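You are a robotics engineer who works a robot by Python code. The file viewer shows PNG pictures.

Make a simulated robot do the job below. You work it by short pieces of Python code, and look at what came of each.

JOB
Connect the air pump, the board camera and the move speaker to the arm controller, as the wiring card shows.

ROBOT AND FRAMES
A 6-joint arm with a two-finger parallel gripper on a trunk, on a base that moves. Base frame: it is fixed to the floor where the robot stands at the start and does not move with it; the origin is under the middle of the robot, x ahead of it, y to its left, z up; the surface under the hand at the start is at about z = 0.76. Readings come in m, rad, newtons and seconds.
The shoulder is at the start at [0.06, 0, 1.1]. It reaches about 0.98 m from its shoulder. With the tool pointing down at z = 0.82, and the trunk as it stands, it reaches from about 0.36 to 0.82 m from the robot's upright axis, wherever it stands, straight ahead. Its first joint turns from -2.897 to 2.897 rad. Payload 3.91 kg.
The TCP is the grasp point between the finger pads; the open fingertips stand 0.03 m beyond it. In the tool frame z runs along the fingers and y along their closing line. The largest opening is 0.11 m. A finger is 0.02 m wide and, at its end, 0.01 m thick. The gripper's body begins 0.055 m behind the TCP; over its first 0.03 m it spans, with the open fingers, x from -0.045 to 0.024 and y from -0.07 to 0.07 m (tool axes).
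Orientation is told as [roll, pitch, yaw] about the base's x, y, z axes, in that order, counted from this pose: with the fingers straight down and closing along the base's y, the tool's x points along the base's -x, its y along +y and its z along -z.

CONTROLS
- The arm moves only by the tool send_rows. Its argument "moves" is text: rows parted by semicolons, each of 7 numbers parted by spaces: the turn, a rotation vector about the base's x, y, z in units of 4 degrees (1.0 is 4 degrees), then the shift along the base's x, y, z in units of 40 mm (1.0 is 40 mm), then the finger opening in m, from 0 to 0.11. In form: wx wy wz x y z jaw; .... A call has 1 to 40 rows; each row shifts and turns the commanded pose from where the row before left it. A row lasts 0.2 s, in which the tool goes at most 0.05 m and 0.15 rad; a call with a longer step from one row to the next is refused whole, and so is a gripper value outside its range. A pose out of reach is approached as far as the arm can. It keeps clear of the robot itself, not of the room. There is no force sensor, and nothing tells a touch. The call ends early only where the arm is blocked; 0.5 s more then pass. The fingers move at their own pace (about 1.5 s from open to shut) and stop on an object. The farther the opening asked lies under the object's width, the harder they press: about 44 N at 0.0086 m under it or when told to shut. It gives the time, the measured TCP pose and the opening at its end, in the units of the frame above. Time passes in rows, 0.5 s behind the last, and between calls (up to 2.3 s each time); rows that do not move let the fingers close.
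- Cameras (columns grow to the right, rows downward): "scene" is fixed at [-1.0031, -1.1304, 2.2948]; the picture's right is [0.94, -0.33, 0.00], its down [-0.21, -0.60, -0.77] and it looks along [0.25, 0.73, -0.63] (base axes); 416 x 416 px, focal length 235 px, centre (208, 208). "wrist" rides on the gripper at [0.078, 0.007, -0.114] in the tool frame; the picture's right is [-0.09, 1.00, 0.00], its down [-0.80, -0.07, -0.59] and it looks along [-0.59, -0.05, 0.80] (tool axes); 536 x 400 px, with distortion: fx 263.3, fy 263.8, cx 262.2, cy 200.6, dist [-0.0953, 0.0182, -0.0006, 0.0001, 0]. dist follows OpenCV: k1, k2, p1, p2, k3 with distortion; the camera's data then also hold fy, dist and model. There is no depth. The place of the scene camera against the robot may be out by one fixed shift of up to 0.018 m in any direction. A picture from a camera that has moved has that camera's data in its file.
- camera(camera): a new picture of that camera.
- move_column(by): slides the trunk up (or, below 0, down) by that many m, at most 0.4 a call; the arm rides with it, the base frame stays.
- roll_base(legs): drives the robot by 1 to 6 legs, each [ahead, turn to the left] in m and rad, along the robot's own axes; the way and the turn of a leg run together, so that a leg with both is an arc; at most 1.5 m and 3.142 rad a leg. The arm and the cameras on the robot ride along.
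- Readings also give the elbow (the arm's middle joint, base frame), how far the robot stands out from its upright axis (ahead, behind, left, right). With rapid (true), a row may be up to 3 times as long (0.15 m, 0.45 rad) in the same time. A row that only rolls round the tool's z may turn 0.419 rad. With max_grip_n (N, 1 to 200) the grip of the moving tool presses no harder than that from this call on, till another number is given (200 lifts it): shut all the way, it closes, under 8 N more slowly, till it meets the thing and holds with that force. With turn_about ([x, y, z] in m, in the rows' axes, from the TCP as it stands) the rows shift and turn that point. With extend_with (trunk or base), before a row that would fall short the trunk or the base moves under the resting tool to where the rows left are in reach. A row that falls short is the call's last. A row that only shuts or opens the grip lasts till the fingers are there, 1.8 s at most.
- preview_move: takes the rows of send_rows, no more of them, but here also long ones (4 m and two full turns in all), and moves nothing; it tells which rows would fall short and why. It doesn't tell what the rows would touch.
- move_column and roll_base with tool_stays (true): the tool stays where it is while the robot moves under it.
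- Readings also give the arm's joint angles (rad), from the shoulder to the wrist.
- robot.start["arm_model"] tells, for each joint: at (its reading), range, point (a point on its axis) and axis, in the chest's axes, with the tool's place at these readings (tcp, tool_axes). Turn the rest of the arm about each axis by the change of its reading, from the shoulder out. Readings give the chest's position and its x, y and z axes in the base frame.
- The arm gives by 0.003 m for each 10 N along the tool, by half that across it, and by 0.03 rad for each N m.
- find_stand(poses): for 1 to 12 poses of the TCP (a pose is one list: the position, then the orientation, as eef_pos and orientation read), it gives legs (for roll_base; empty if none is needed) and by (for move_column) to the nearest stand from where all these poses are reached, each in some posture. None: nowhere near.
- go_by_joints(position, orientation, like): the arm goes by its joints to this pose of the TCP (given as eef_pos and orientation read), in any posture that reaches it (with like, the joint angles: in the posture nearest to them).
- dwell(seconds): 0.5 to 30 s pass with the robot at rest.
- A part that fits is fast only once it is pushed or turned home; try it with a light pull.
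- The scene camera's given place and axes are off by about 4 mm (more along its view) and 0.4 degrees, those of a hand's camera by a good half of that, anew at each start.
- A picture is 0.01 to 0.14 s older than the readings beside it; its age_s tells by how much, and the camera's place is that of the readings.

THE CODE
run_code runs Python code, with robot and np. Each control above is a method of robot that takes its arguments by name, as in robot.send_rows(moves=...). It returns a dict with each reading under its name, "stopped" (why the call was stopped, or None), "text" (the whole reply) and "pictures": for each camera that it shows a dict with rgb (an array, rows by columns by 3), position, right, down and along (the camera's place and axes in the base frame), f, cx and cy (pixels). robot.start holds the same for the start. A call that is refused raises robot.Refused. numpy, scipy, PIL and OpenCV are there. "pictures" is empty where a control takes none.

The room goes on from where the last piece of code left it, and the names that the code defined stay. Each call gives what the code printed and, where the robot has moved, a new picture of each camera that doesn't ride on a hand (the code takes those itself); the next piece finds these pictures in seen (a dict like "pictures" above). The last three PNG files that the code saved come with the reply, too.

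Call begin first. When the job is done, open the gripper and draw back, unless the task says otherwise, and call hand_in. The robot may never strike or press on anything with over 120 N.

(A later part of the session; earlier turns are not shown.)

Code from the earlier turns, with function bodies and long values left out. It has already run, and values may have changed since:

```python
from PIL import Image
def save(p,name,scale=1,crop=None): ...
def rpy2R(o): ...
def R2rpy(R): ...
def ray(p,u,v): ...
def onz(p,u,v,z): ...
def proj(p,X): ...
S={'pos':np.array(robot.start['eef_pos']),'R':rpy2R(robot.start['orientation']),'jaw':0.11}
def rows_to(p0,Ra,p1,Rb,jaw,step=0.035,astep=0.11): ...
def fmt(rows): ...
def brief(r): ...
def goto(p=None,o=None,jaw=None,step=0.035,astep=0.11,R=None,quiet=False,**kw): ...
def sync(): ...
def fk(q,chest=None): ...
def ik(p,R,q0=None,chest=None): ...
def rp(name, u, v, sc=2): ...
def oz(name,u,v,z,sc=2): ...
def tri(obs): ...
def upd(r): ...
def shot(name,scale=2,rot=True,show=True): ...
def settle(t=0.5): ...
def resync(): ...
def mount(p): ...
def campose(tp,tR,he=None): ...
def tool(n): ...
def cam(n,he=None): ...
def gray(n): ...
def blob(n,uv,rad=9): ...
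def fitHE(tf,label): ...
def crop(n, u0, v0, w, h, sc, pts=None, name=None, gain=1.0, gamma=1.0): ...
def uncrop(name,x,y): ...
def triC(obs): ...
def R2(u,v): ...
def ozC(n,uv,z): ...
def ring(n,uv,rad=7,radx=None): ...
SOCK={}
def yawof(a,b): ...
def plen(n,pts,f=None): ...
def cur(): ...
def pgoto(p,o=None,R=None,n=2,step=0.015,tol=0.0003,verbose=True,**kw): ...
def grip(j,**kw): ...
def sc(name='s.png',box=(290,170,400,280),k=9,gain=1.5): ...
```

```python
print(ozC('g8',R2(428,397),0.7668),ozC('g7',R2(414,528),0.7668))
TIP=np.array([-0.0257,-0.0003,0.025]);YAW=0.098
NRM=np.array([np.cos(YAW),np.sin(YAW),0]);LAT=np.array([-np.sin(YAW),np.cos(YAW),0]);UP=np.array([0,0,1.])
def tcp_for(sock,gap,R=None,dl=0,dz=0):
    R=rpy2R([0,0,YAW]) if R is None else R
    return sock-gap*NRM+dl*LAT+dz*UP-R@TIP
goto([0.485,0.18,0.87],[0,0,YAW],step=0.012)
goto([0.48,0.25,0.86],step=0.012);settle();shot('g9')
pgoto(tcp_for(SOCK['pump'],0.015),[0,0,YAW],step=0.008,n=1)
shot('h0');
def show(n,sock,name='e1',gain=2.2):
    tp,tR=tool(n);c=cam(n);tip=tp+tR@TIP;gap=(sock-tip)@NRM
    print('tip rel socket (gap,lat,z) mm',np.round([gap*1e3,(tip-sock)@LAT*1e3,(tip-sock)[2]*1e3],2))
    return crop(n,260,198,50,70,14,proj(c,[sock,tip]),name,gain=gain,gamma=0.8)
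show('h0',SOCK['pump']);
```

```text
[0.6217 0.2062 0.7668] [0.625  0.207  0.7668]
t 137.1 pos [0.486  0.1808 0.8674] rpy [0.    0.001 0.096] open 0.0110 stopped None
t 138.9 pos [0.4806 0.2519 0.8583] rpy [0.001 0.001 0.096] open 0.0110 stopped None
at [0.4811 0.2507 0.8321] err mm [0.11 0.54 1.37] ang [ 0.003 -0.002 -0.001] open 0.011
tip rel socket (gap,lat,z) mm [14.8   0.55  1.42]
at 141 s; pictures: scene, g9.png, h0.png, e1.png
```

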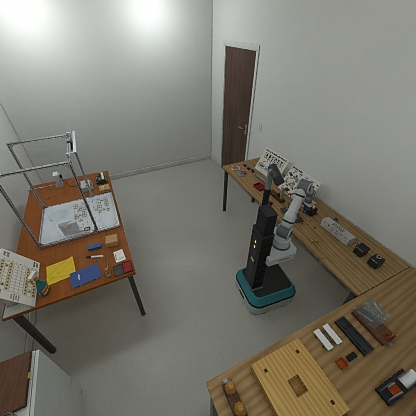

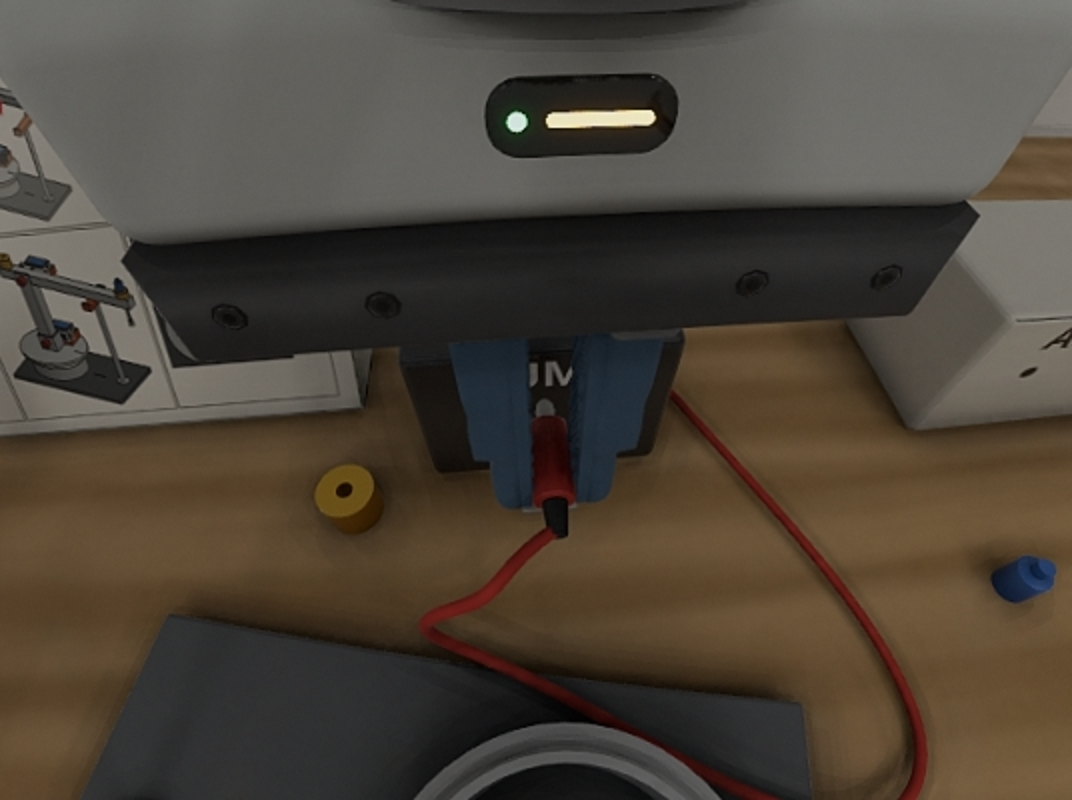

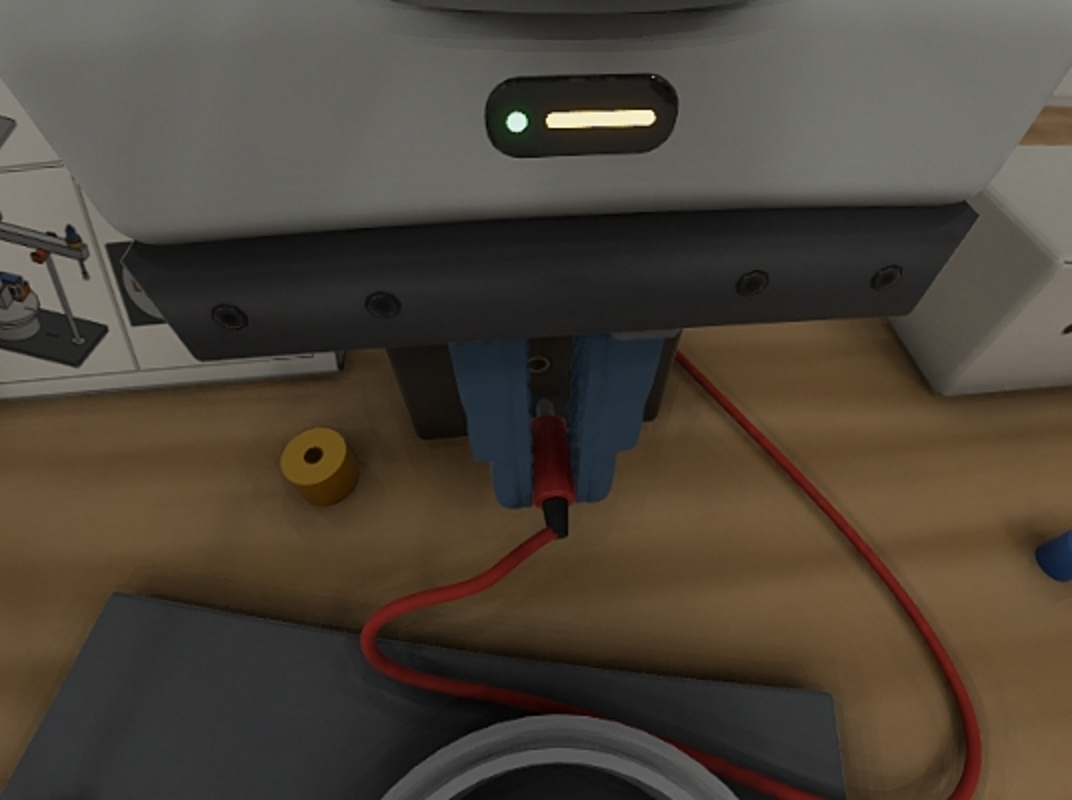

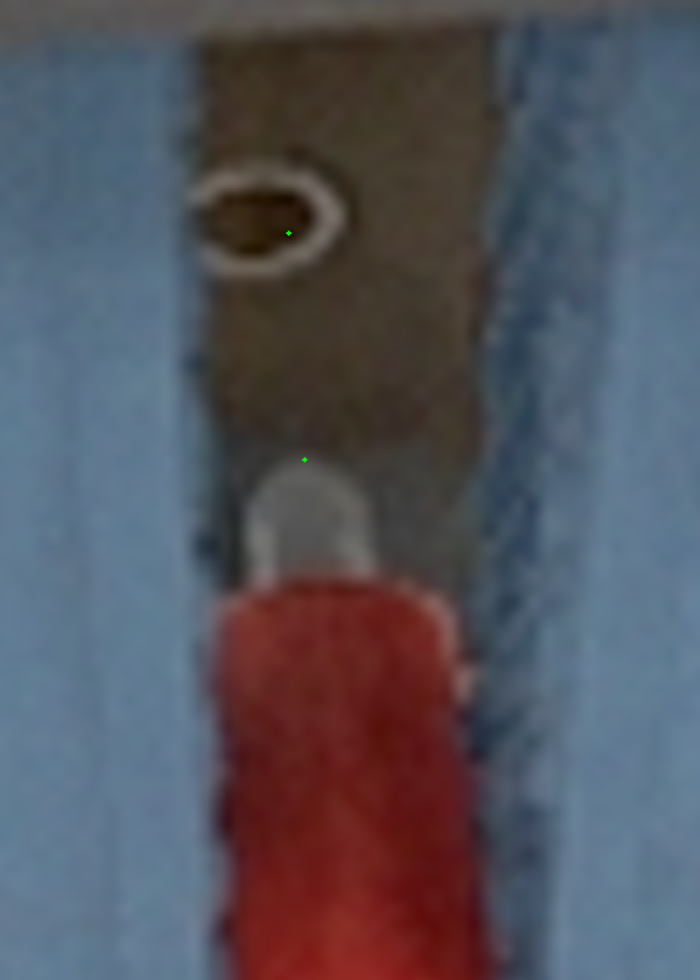

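```python
TIP=np.array([-0.025,-0.0003,0.025])
def rel(g=0,l=0,z=0,step=0.003,t=0.5,**kw):
    r=goto(S['pos']+g*NRM+l*LAT+z*UP,step=step,quiet=True,**kw);settle(t);return r
def vis(n,uv,sock):
    tp,tR=tool(n);tip=tp+tR@TIP;o,d=ray(cam(n),*uv)
    X=o+d*((sock-o)@NRM)/(d@NRM);Y=o+d*(sock[2]-o[2])/d[2]
    print('vis: tip-socket lat %.2f  z %.2f (face known) | gap %.2f (height known); FK gap %.2f z %.2f'%((tip-X)@LAT*1e3,(tip-X)[2]*1e3,(Y-tip)@NRM*1e3,(sock-tip)@NRM*1e3,(tip-sock)[2]*1e3))
vis('h0',uncrop('e1',262,218),SOCK['pump'])
rel(0.010,0.0008,-0.0007);shot('h1',show=False);show('h1',SOCK['pump']);
```

```text
vis: tip-socket lat -0.72  z 0.17 (face known) | gap 16.54 (height known); FK gap 15.50 z 1.42
tip rel socket (gap,lat,z) mm [5.55 0.21 0.16]
at 143 s; pictures: scene, e1.png
```

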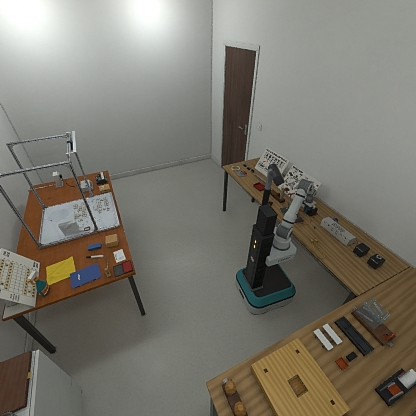

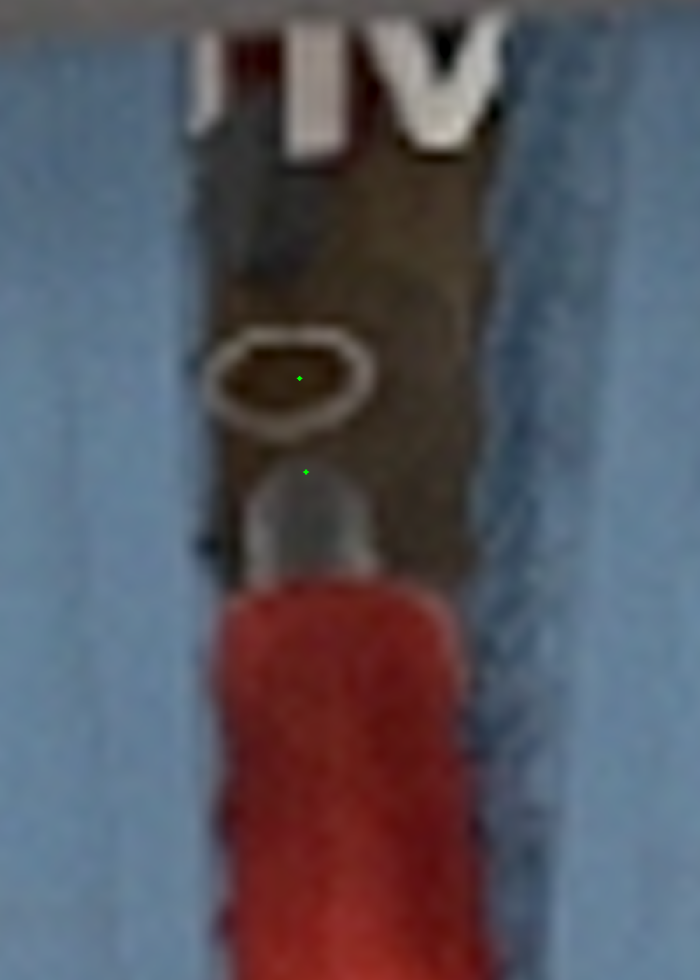

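```python
vis('h1',uncrop('e1',290,381),SOCK['pump'])
ims=[]
for i,(g,l) in enumerate([(0.005,0.0002),(0.003,0),(0.003,0)]):
    rel(g,l,0,step=0.0015);shot('h%d'%(i+2),show=False);ims.append(show('h%d'%(i+2),SOCK['pump'],None)[:, 130:570])
Image.fromarray(np.hstack(ims)).save('e1.png')
```

```text
vis: tip-socket lat -0.22  z 0.35 (face known) | gap 5.41 (height known); FK gap 5.55 z 0.16
tip rel socket (gap,lat,z) mm [0.88 1.27 0.42]
tip rel socket (gap,lat,z) mm [-2.07  0.16  0.28]
tip rel socket (gap,lat,z) mm [-3.2   0.69 -0.22]
at 147 s; pictures: scene, e1.png
```

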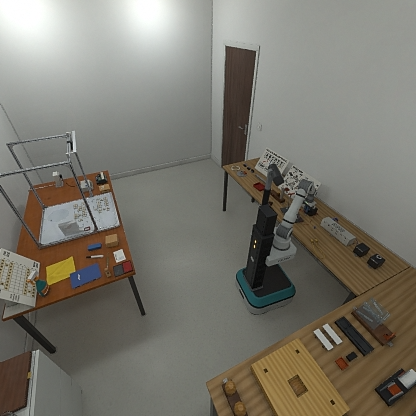

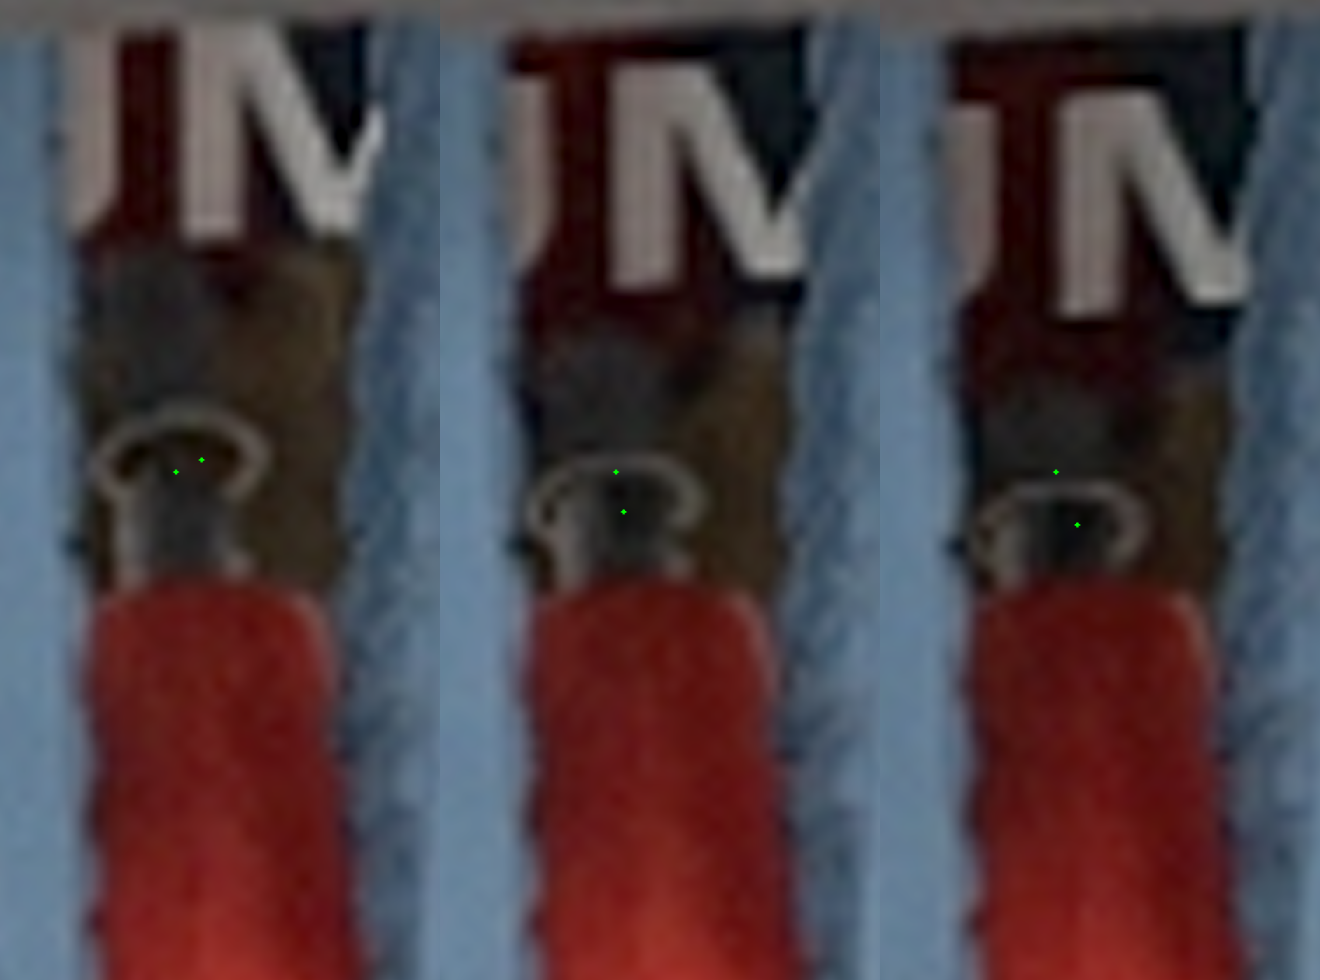

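```python
def cmdgap(sock): return (sock-(S['pos']+S['R']@TIP))@NRM*1e3
def push(sock,steps,tag,**kw):
    ims=[]
    for i,g in enumerate(steps):
        r=rel(g,0,0,step=0.001,**kw);n=tag+str(i);shot(n,show=False)
        print('cmd gap %.1f'%cmdgap(sock),'pitch %.3f'%R2rpy(tool(n)[1])[1],'open',S['last']['opening'],end=' ');ims.append(show(n,sock,None)[:,130:570])
        if r['stopped']:break
    Image.fromarray(np.hstack(ims)).save('e1.png')
push(SOCK['pump'],[0.002,0.002,0.002],'i')
```

```text
cmd gap -7.3 pitch 0.006 open 0.011 tip rel socket (gap,lat,z) mm [-4.44  0.08 -0.61]
cmd gap -9.3 pitch 0.009 open 0.011 tip rel socket (gap,lat,z) mm [-5.35 -0.08 -0.4 ]
cmd gap -11.3 pitch 0.010 open 0.011 tip rel socket (gap,lat,z) mm [-7.57  0.11 -0.35]
at 150 s; pictures: scene, e1.png
```

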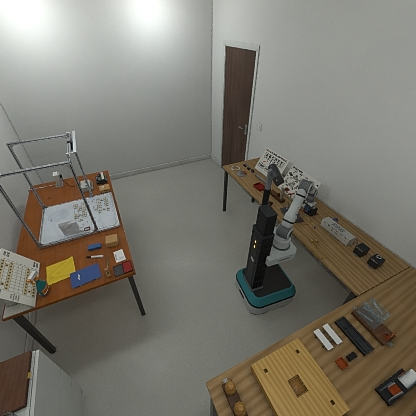

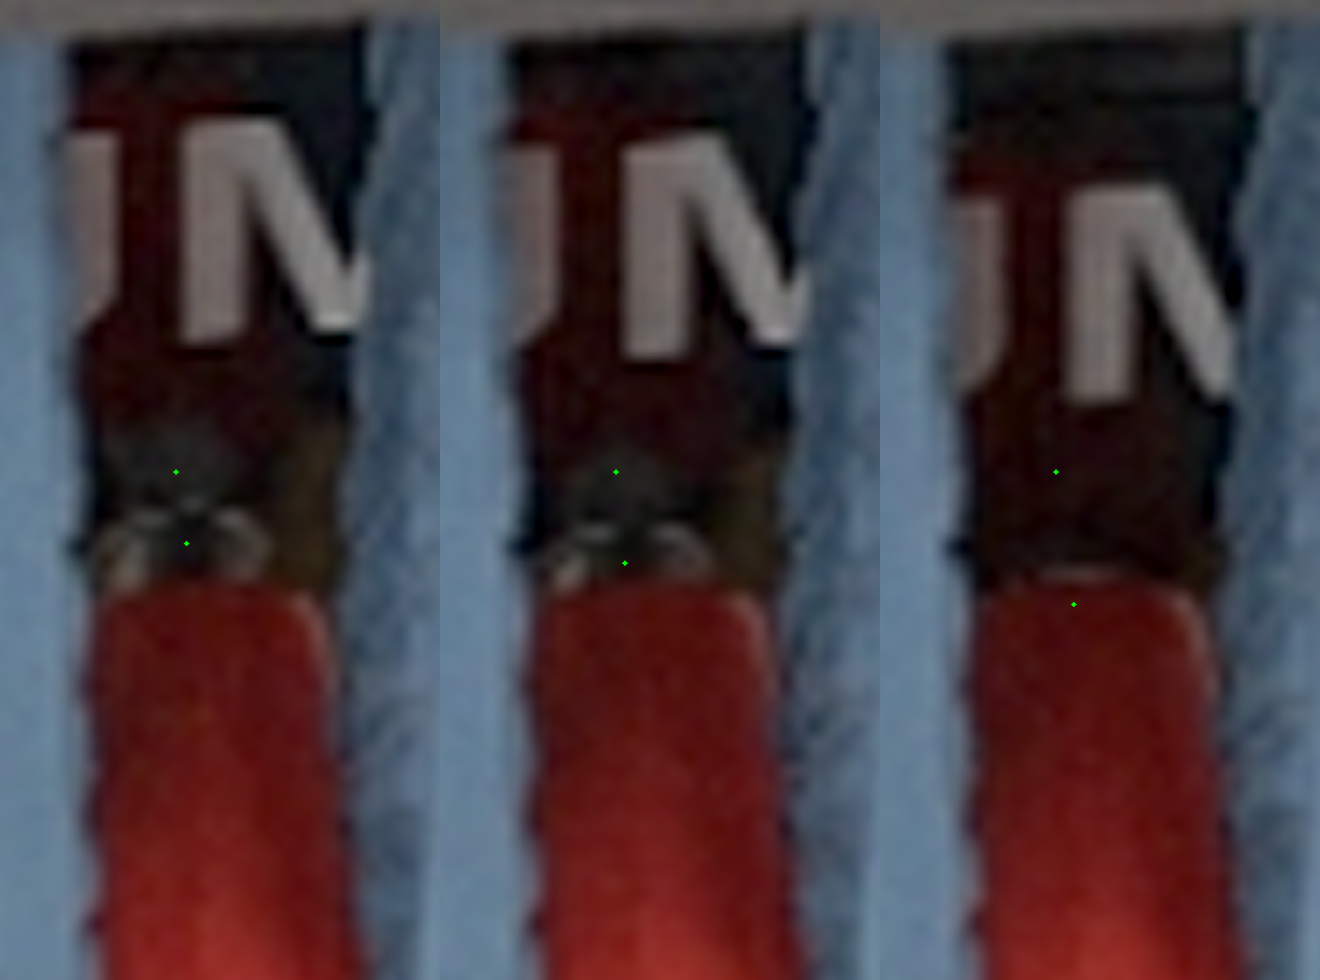

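```python
push(SOCK['pump'],[0.0015,0.0015,0.0015],'j')
```

```text
cmd gap -12.8 pitch 0.009 open 0.011 tip rel socket (gap,lat,z) mm [-8.94  0.4  -0.37]
cmd gap -14.3 pitch 0.010 open 0.011 tip rel socket (gap,lat,z) mm [-9.96 -0.3  -0.52]
cmd gap -15.8 pitch 0.014 open 0.011 tip rel socket (gap,lat,z) mm [-9.71  0.26 -0.95]
at 154 s; pictures: scene, e1.png
```

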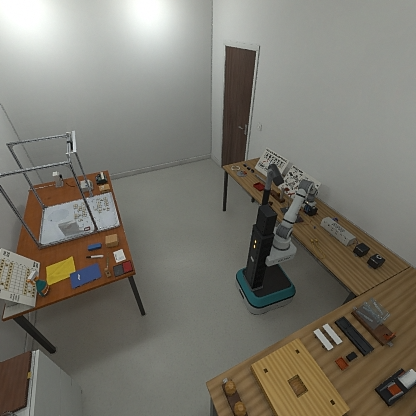

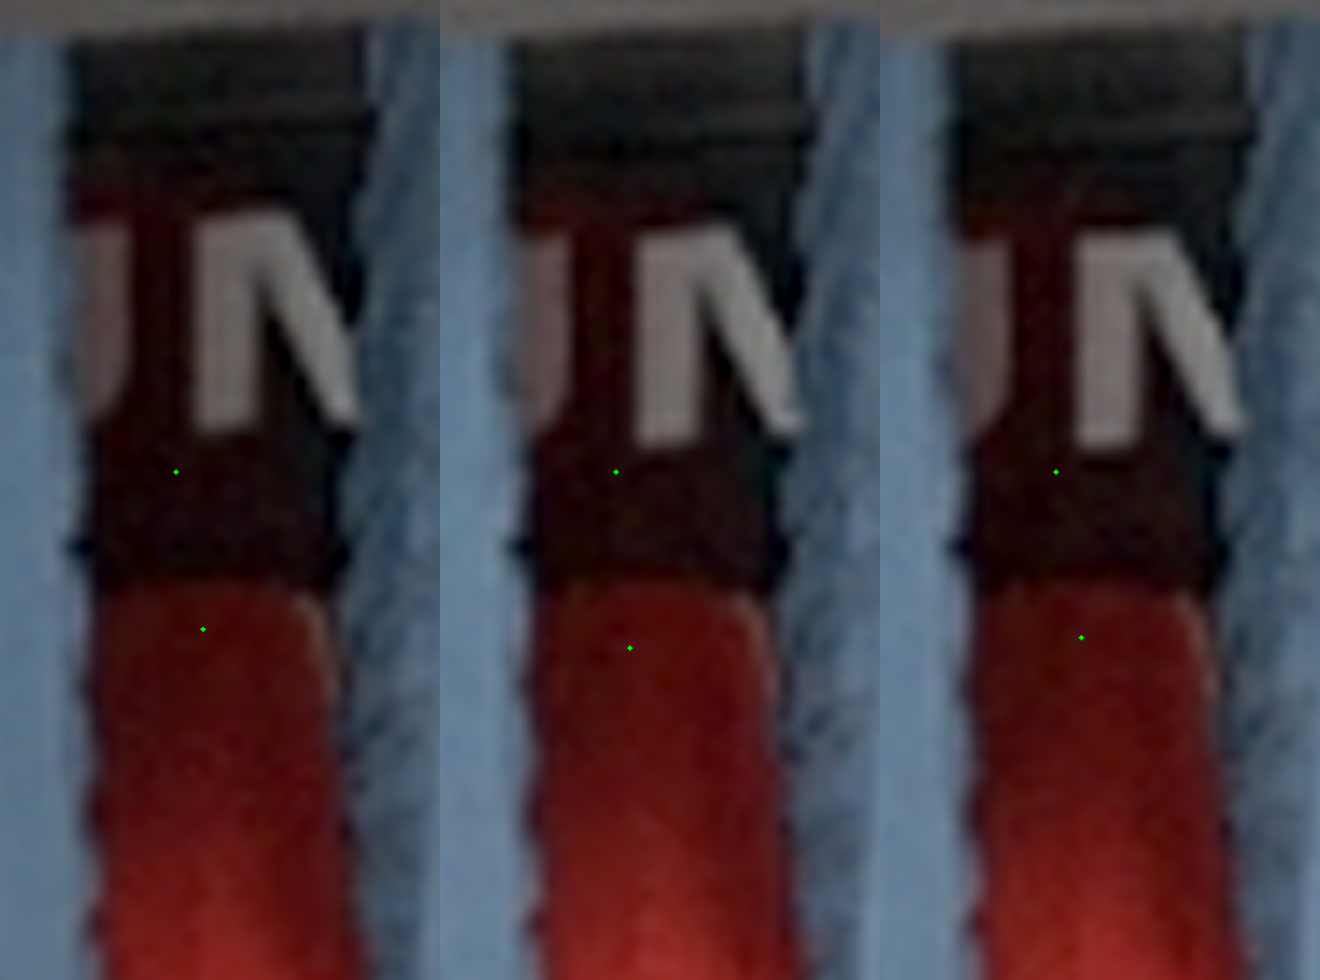

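```python
push(SOCK['pump'],[-0.006,-0.0015,0.0015],'k')
```

```text
cmd gap -9.8 pitch 0.002 open 0.011 tip rel socket (gap,lat,z) mm [-9.3  -0.14 -2.27]
cmd gap -8.3 pitch -0.007 open 0.011 tip rel socket (gap,lat,z) mm [-9.69  0.3  -1.  ]
cmd gap -9.8 pitch -0.004 open 0.011 tip rel socket (gap,lat,z) mm [-9.66 -0.33 -1.27]
at 157 s; pictures: scene, e1.png
```

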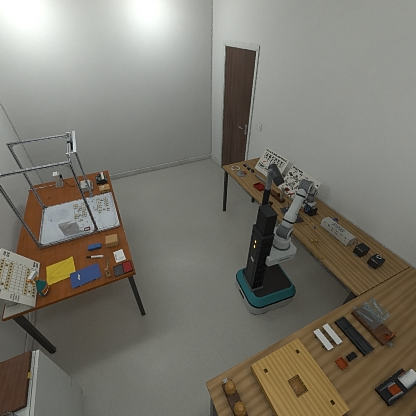

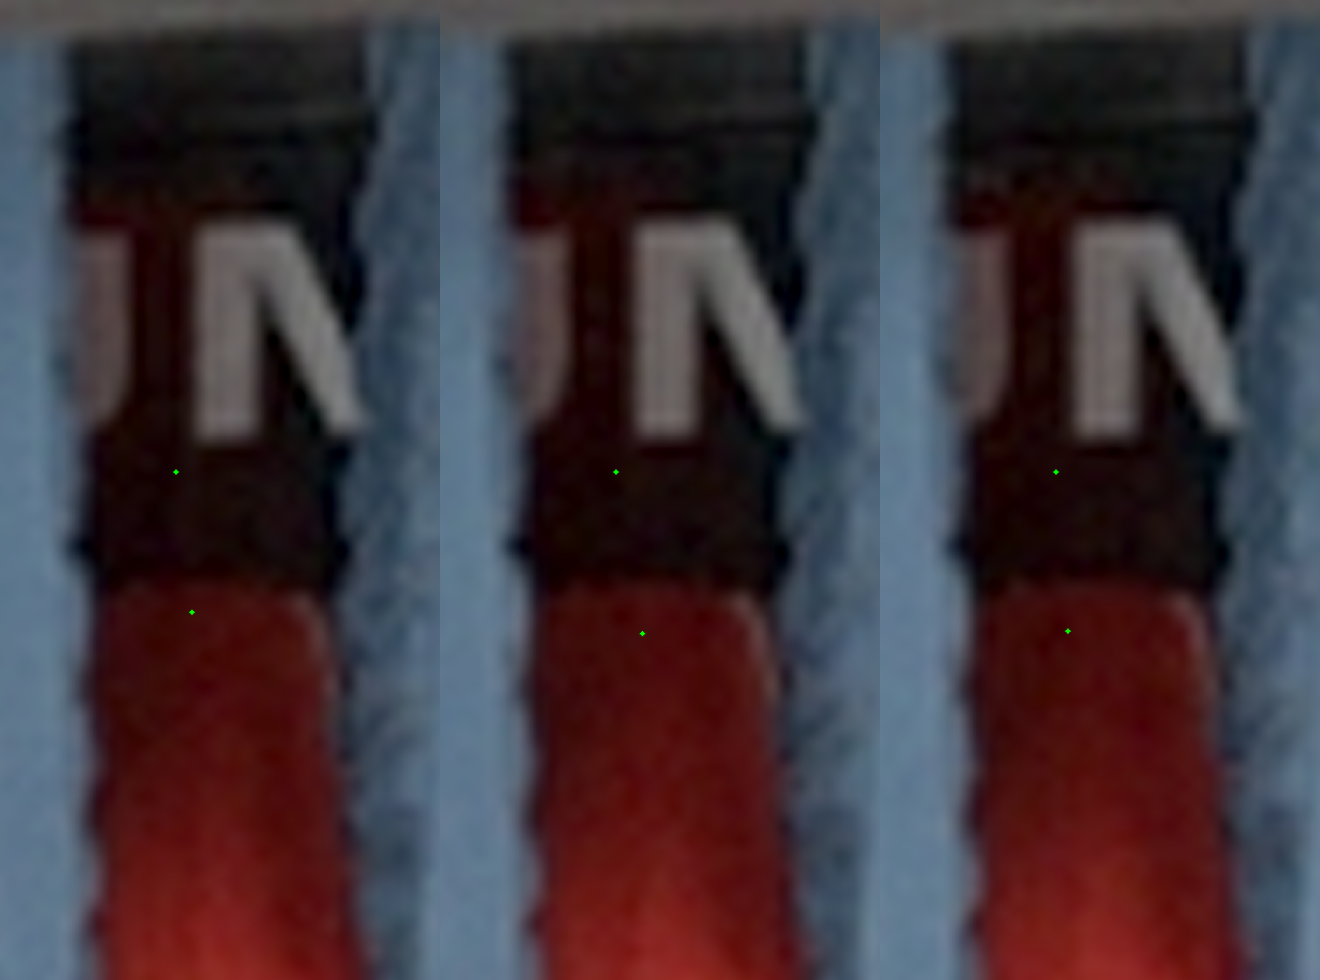

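```python
rel(0.003,step=0.001);rel(-0.0025,step=0.001)
grip(0.032)
goto(S['pos']+[0,0,0.04]-0.003*NRM,step=0.008);settle();shot('l0')
goto([0.50,0.22,0.95],step=0.02)
goto([0.66,0.17,0.95],step=0.02);settle();shot('l1')
```

```text
opening 0.0322
t 163.3 pos [0.5042 0.2525 0.8692] rpy [ 0.004 -0.001  0.096] open 0.0322 stopped None
t 165.3 pos [0.4995 0.219  0.9495] rpy [ 0.004 -0.001  0.096] open 0.0322 stopped None
t 167.7 pos [0.6617 0.1682 0.9485] rpy [0.004 0.    0.096] open 0.0322 stopped None
at 168 s; pictures: scene, l0.png, l1.png
```

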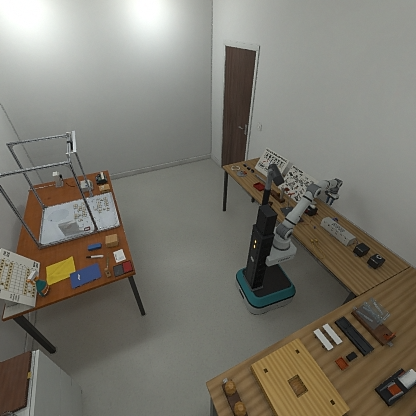

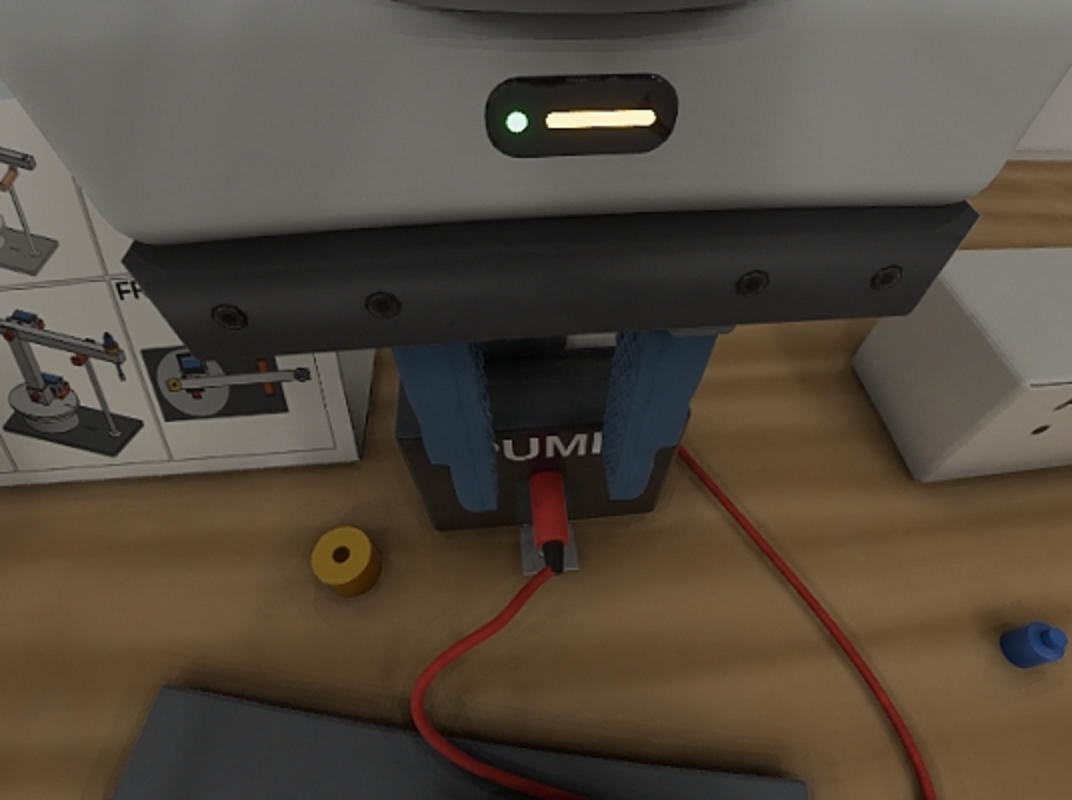

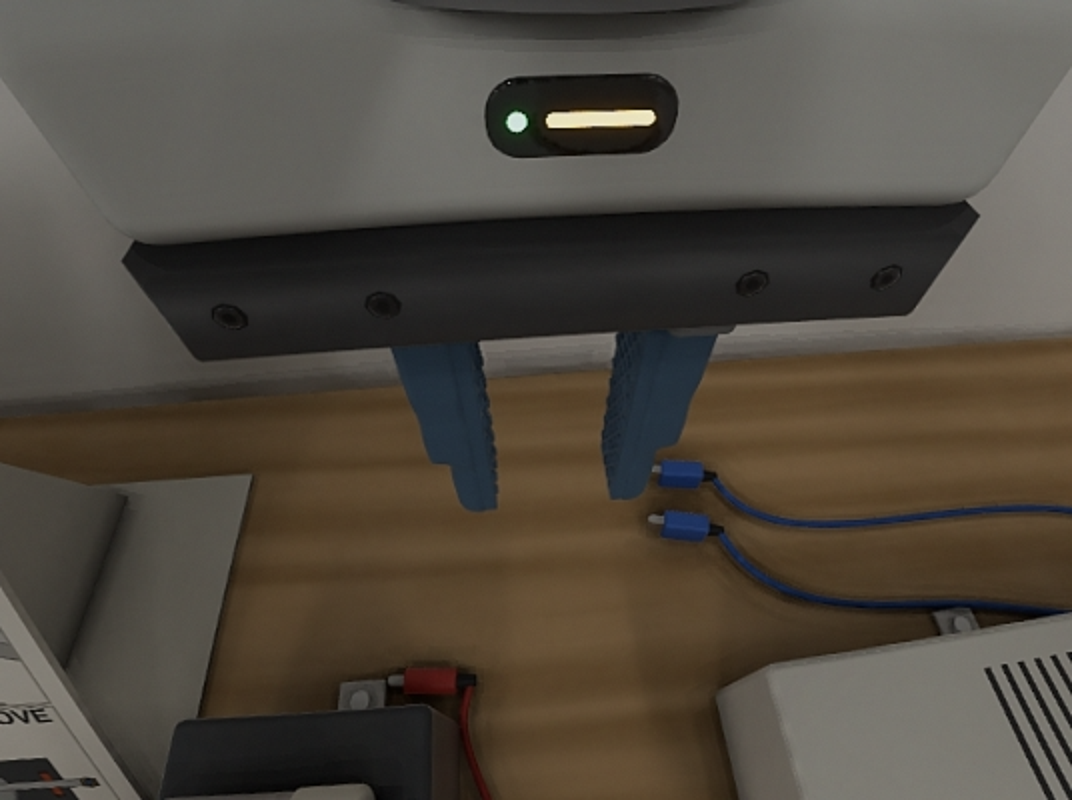

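```python
for nm,uv in dict(tip=(387,680),f=(404,681),b=(457,681),e=(476,680)).items(): print(nm,ozC('l1',R2(*uv),0.7668))
print('pump back top',ozC('l1',R2(432,706),0.84),ozC('l1',R2(176,721),0.84))
goto([0.63,0.22,0.93],[0,0,1.62],step=0.02,astep=0.1,quiet=True)
goto([0.625,0.225,0.885],step=0.015);settle();shot('l2')
crop('l2',*proj(cam('l2'),[0.622,0.228,0.7668])[0],130,110,8,None,'e1',gain=1.8);
```

```text
tip [0.6223 0.251  0.7668]
f [0.6221 0.2422 0.7668]
b [0.6228 0.2151 0.7668]
e [0.6234 0.2054 0.7668]
pump back top [0.6043 0.2123 0.84  ] [0.5946 0.3101 0.84  ]
t 173.0 pos [0.6243 0.2223 0.8847] rpy [ 0.    -0.003  1.619] open 0.0322 stopped None
at 173 s; pictures: scene, l2.png, e1.png
```

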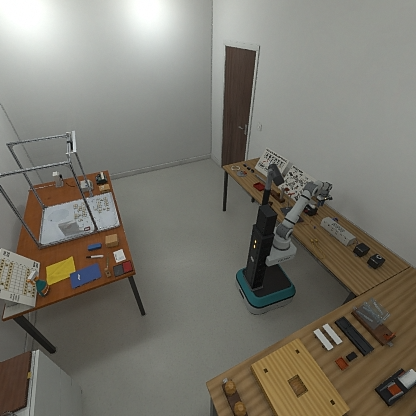

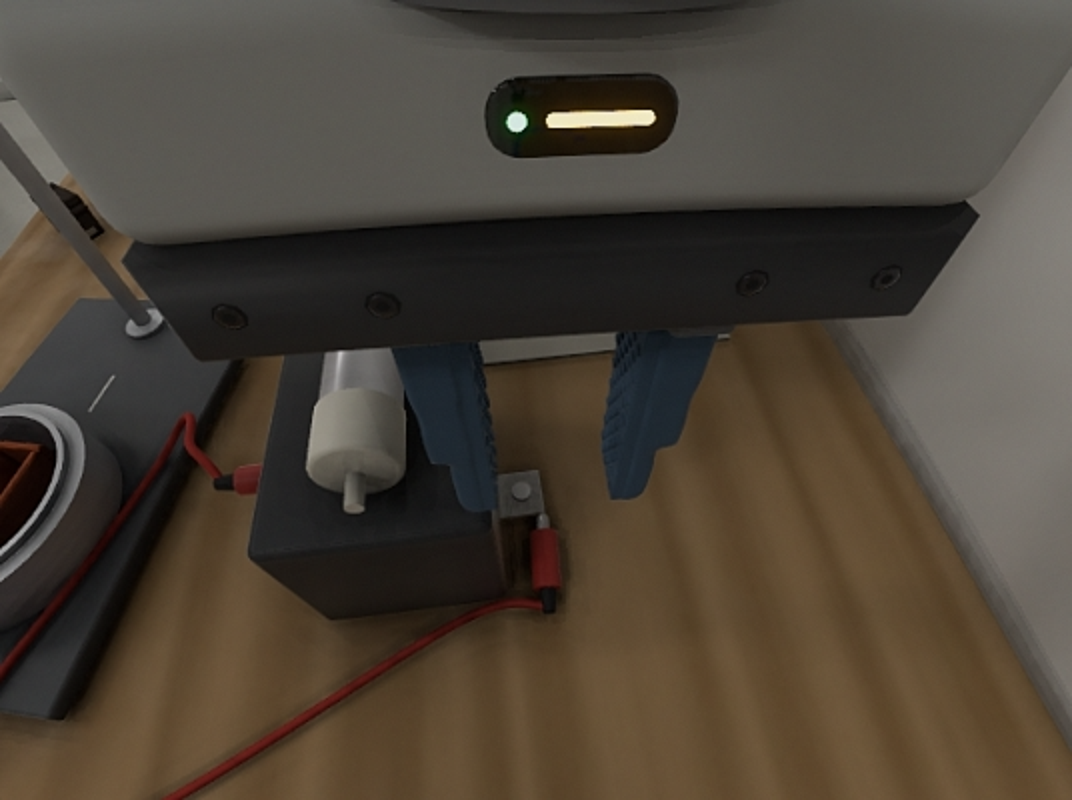

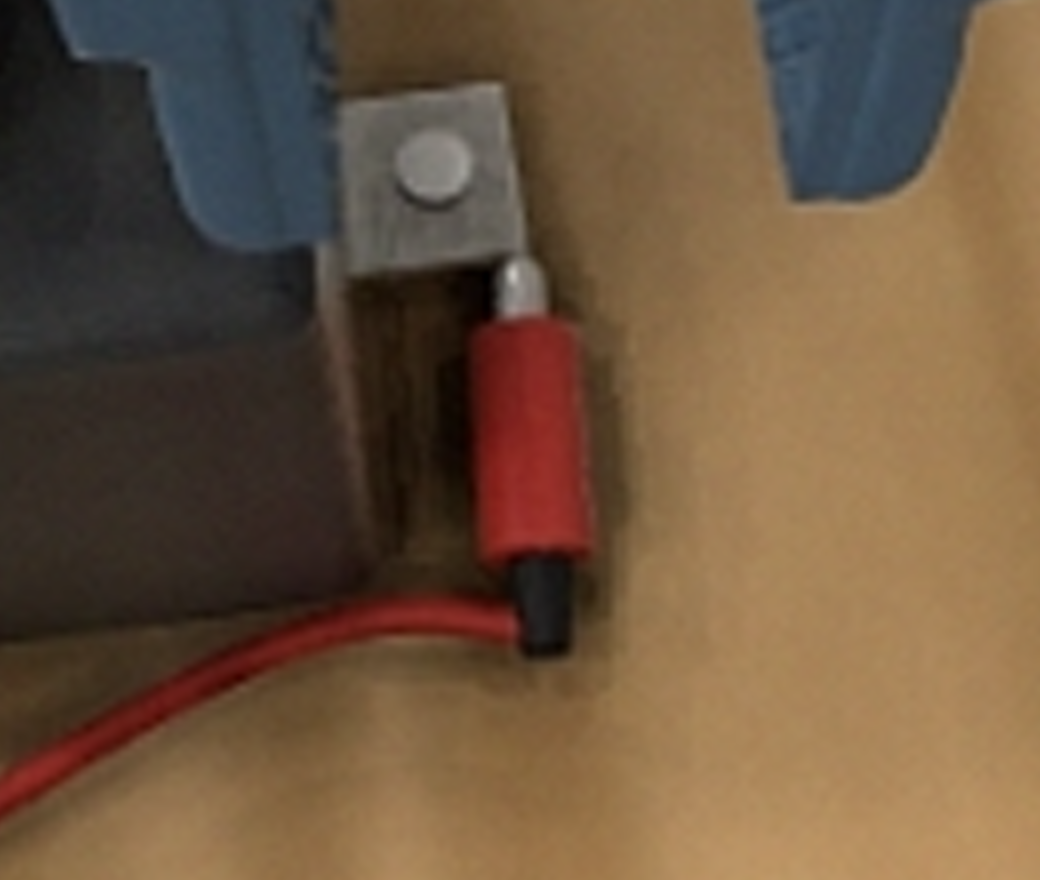

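```python
for nm,uv in dict(tip=(517,258),e=(546,645)).items(): print(nm,ozC('l2',uncrop('e1',*uv),0.7668))
print('brk',[ozC('l2',uncrop('e1',*uv),0.763) for uv in[(500,85),(525,252),(350,275)]],'screw',ozC('l2',uncrop('e1',435,163),0.766),'pump',ozC('l2',uncrop('e1',375,585),0.7605))
goto([0.63,0.225,0.92],[0,0,1.62],quiet=True)
goto([0.63,0.228,0.92],[0,0,0.03],jaw=0.06,quiet=True);settle()
pgoto([0.627,0.228,0.83],[0,0,0.03],n=1);shot('l3')
pgoto([0.627,0.228,0.805],[0,0,0.03],n=1,step=0.005);shot('l4');sc(box=(285,175,345,235),k=16);
```

```text
tip [0.6225 0.2499 0.7668]
e [0.6238 0.2055 0.7668]
brk [array([0.6214, 0.275 , 0.763 ]), array([0.6236, 0.2523, 0.763 ]), array([0.6027, 0.2503, 0.763 ])] screw [0.6131 0.2631 0.766 ] pump [0.6054 0.2144 0.7605]
at [0.6264 0.2282 0.8299] err mm [-0.61  0.16 -0.06] ang [-0.002  0.001 -0.003] open 0.0598
at [0.6275 0.2275 0.8047] err mm [ 0.46 -0.5  -0.31] ang [ 0.007 -0.001 -0.005] open 0.0598
at 182 s; pictures: scene, l3.png, l4.png, s.png
```

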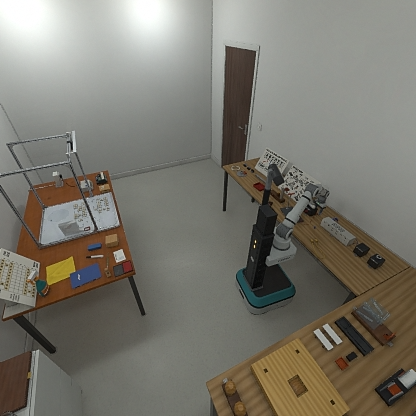

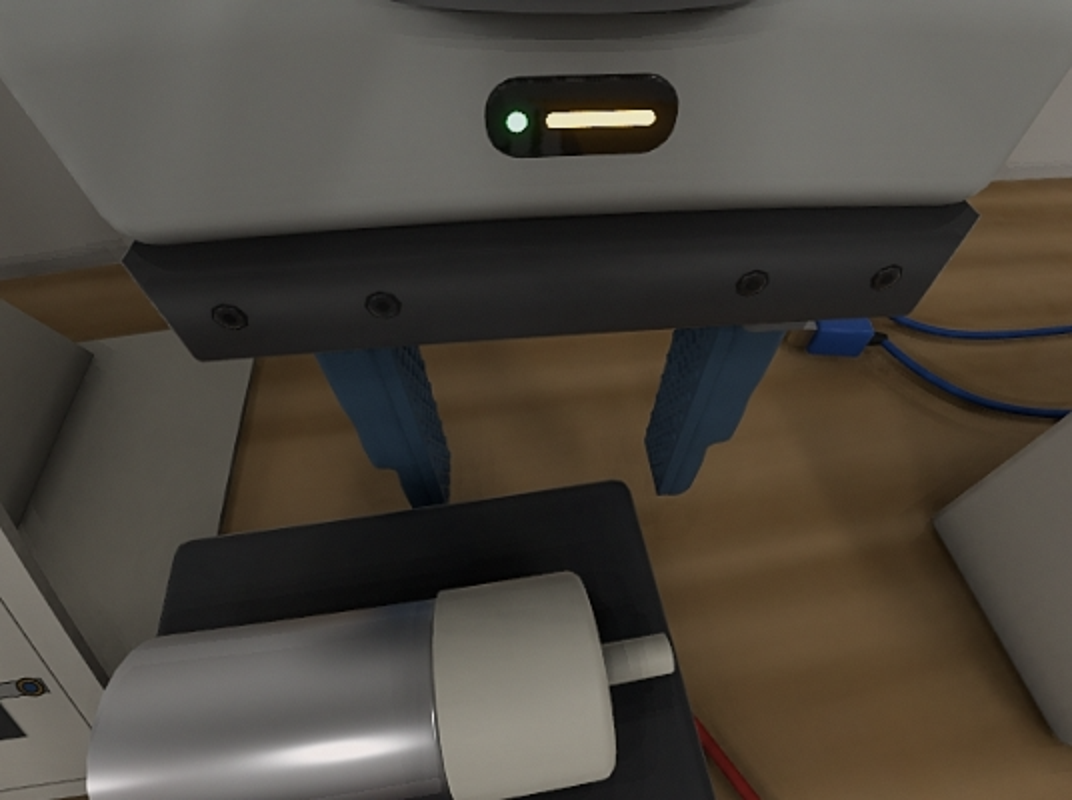

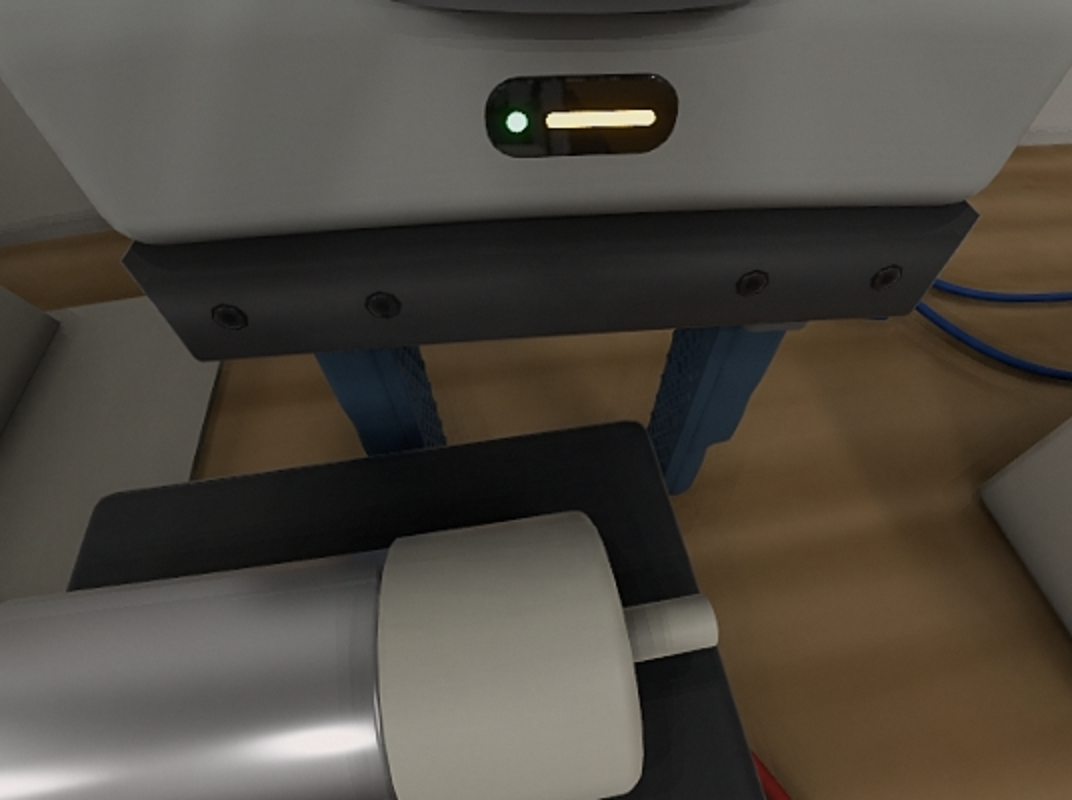

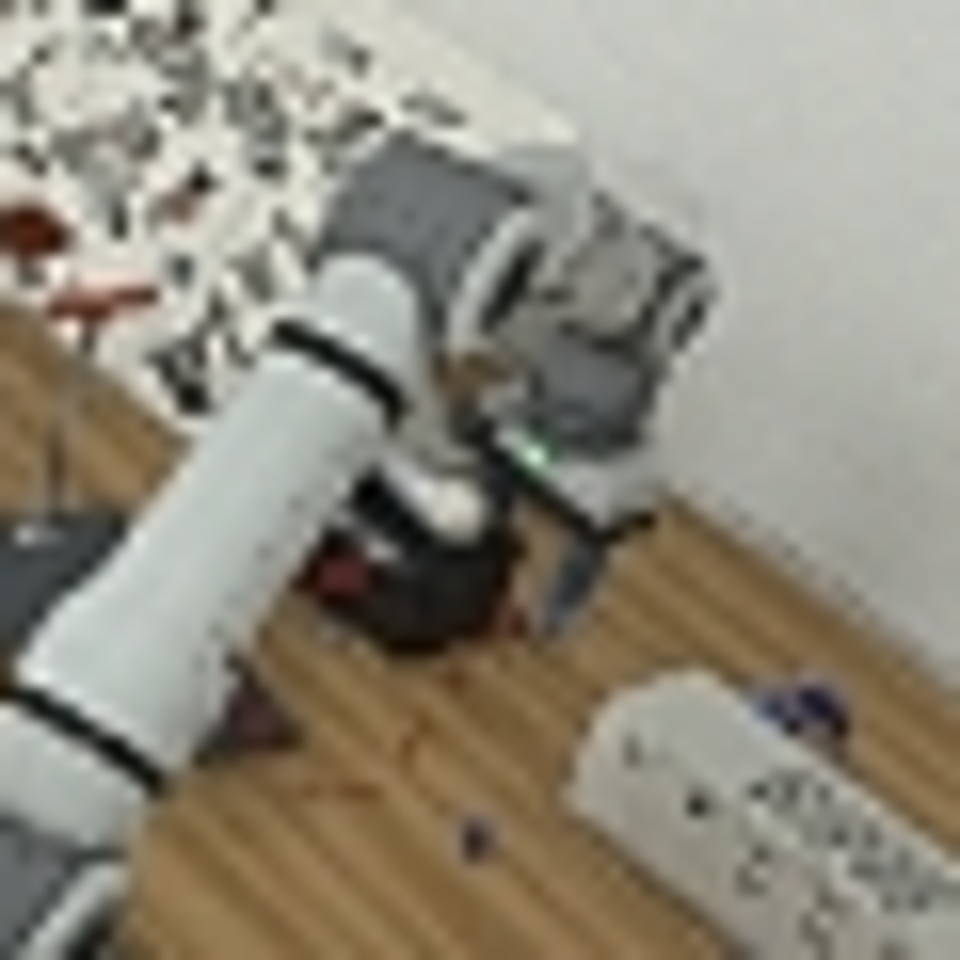

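```python
pgoto([0.6265,0.2277,0.7943],[0,0,0.03],n=1,step=0.003)
grip(0.03,max_grip_n=8);settle();print(S['last']['opening'],cur()[0])
```

```text
at [0.6267 0.2285 0.7957] err mm [0.21 0.81 1.43] ang [ 0.001 -0.002  0.005] open 0.0598
opening 0.0449
0.0449 [0.6264 0.2283 0.7954]
at 187 s; pictures: scene
```

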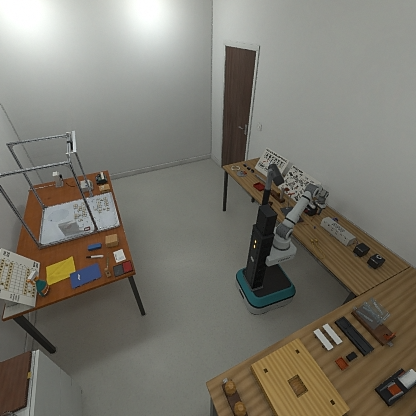

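```python
goto(S['pos']+[0.003,0,0.002],step=0.002,quiet=True)
goto([0.655,0.17,0.7963],step=0.005);settle();shot('l5')
```

```text
t 190.1 pos [0.655  0.1717 0.7974] rpy [-0.006 -0.006  0.031] open 0.0449 stopped None
at 191 s; pictures: scene, l5.png
```

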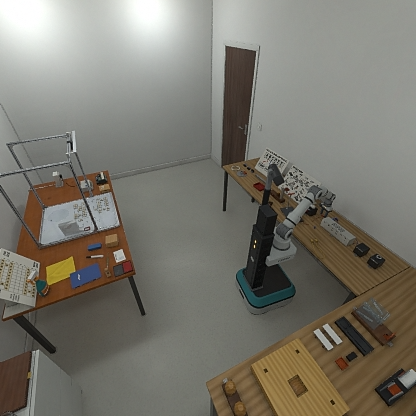

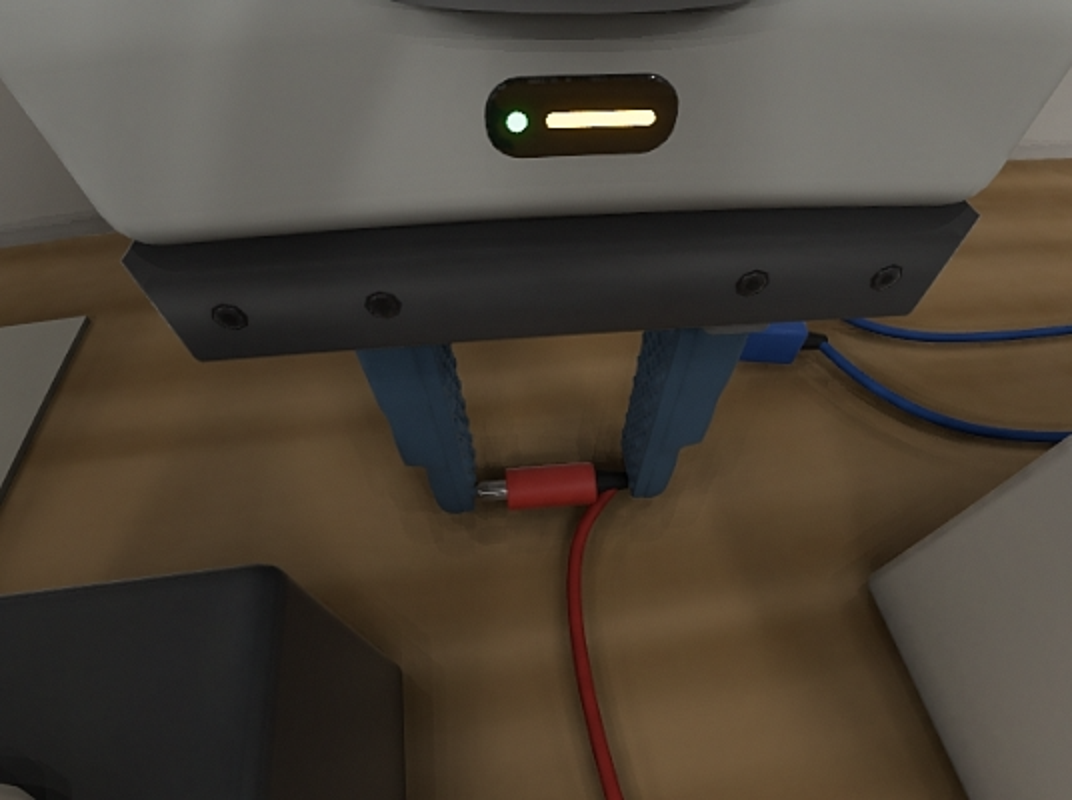

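```python
goto([0.655,0.16,0.7973],[0,0,-1.47],astep=0.08);settle()
goto([0.655,0.16,0.7940],step=0.002);settle()
grip(0.06)
goto([0.655,0.16,0.87],step=0.015,quiet=True)
goto([0.655,0.16,0.87],[0,0,0.1],jaw=0.032,quiet=True);settle()
pgoto([0.65,0.16,0.83],[0,0,0.1],n=1);shot('l6')
crop('l6',*proj(cam('l6'),[0.655,0.16,0.7668])[0],130,110,8,None,'e1',gain=1.8);
```

```text
t 194.8 pos [0.656  0.1643 0.7989] rpy [-0.006 -0.003 -1.465] open 0.0449 stopped None
t 195.9 pos [0.6557 0.164  0.7962] rpy [-0.005  0.    -1.462] open 0.0449 stopped None
opening 0.0596
at [0.6507 0.1602 0.8316] err mm [0.73 0.21 1.6 ] ang [-0.004 -0.003  0.001] open 0.0319
at 205 s; pictures: scene, l6.png, e1.png
```

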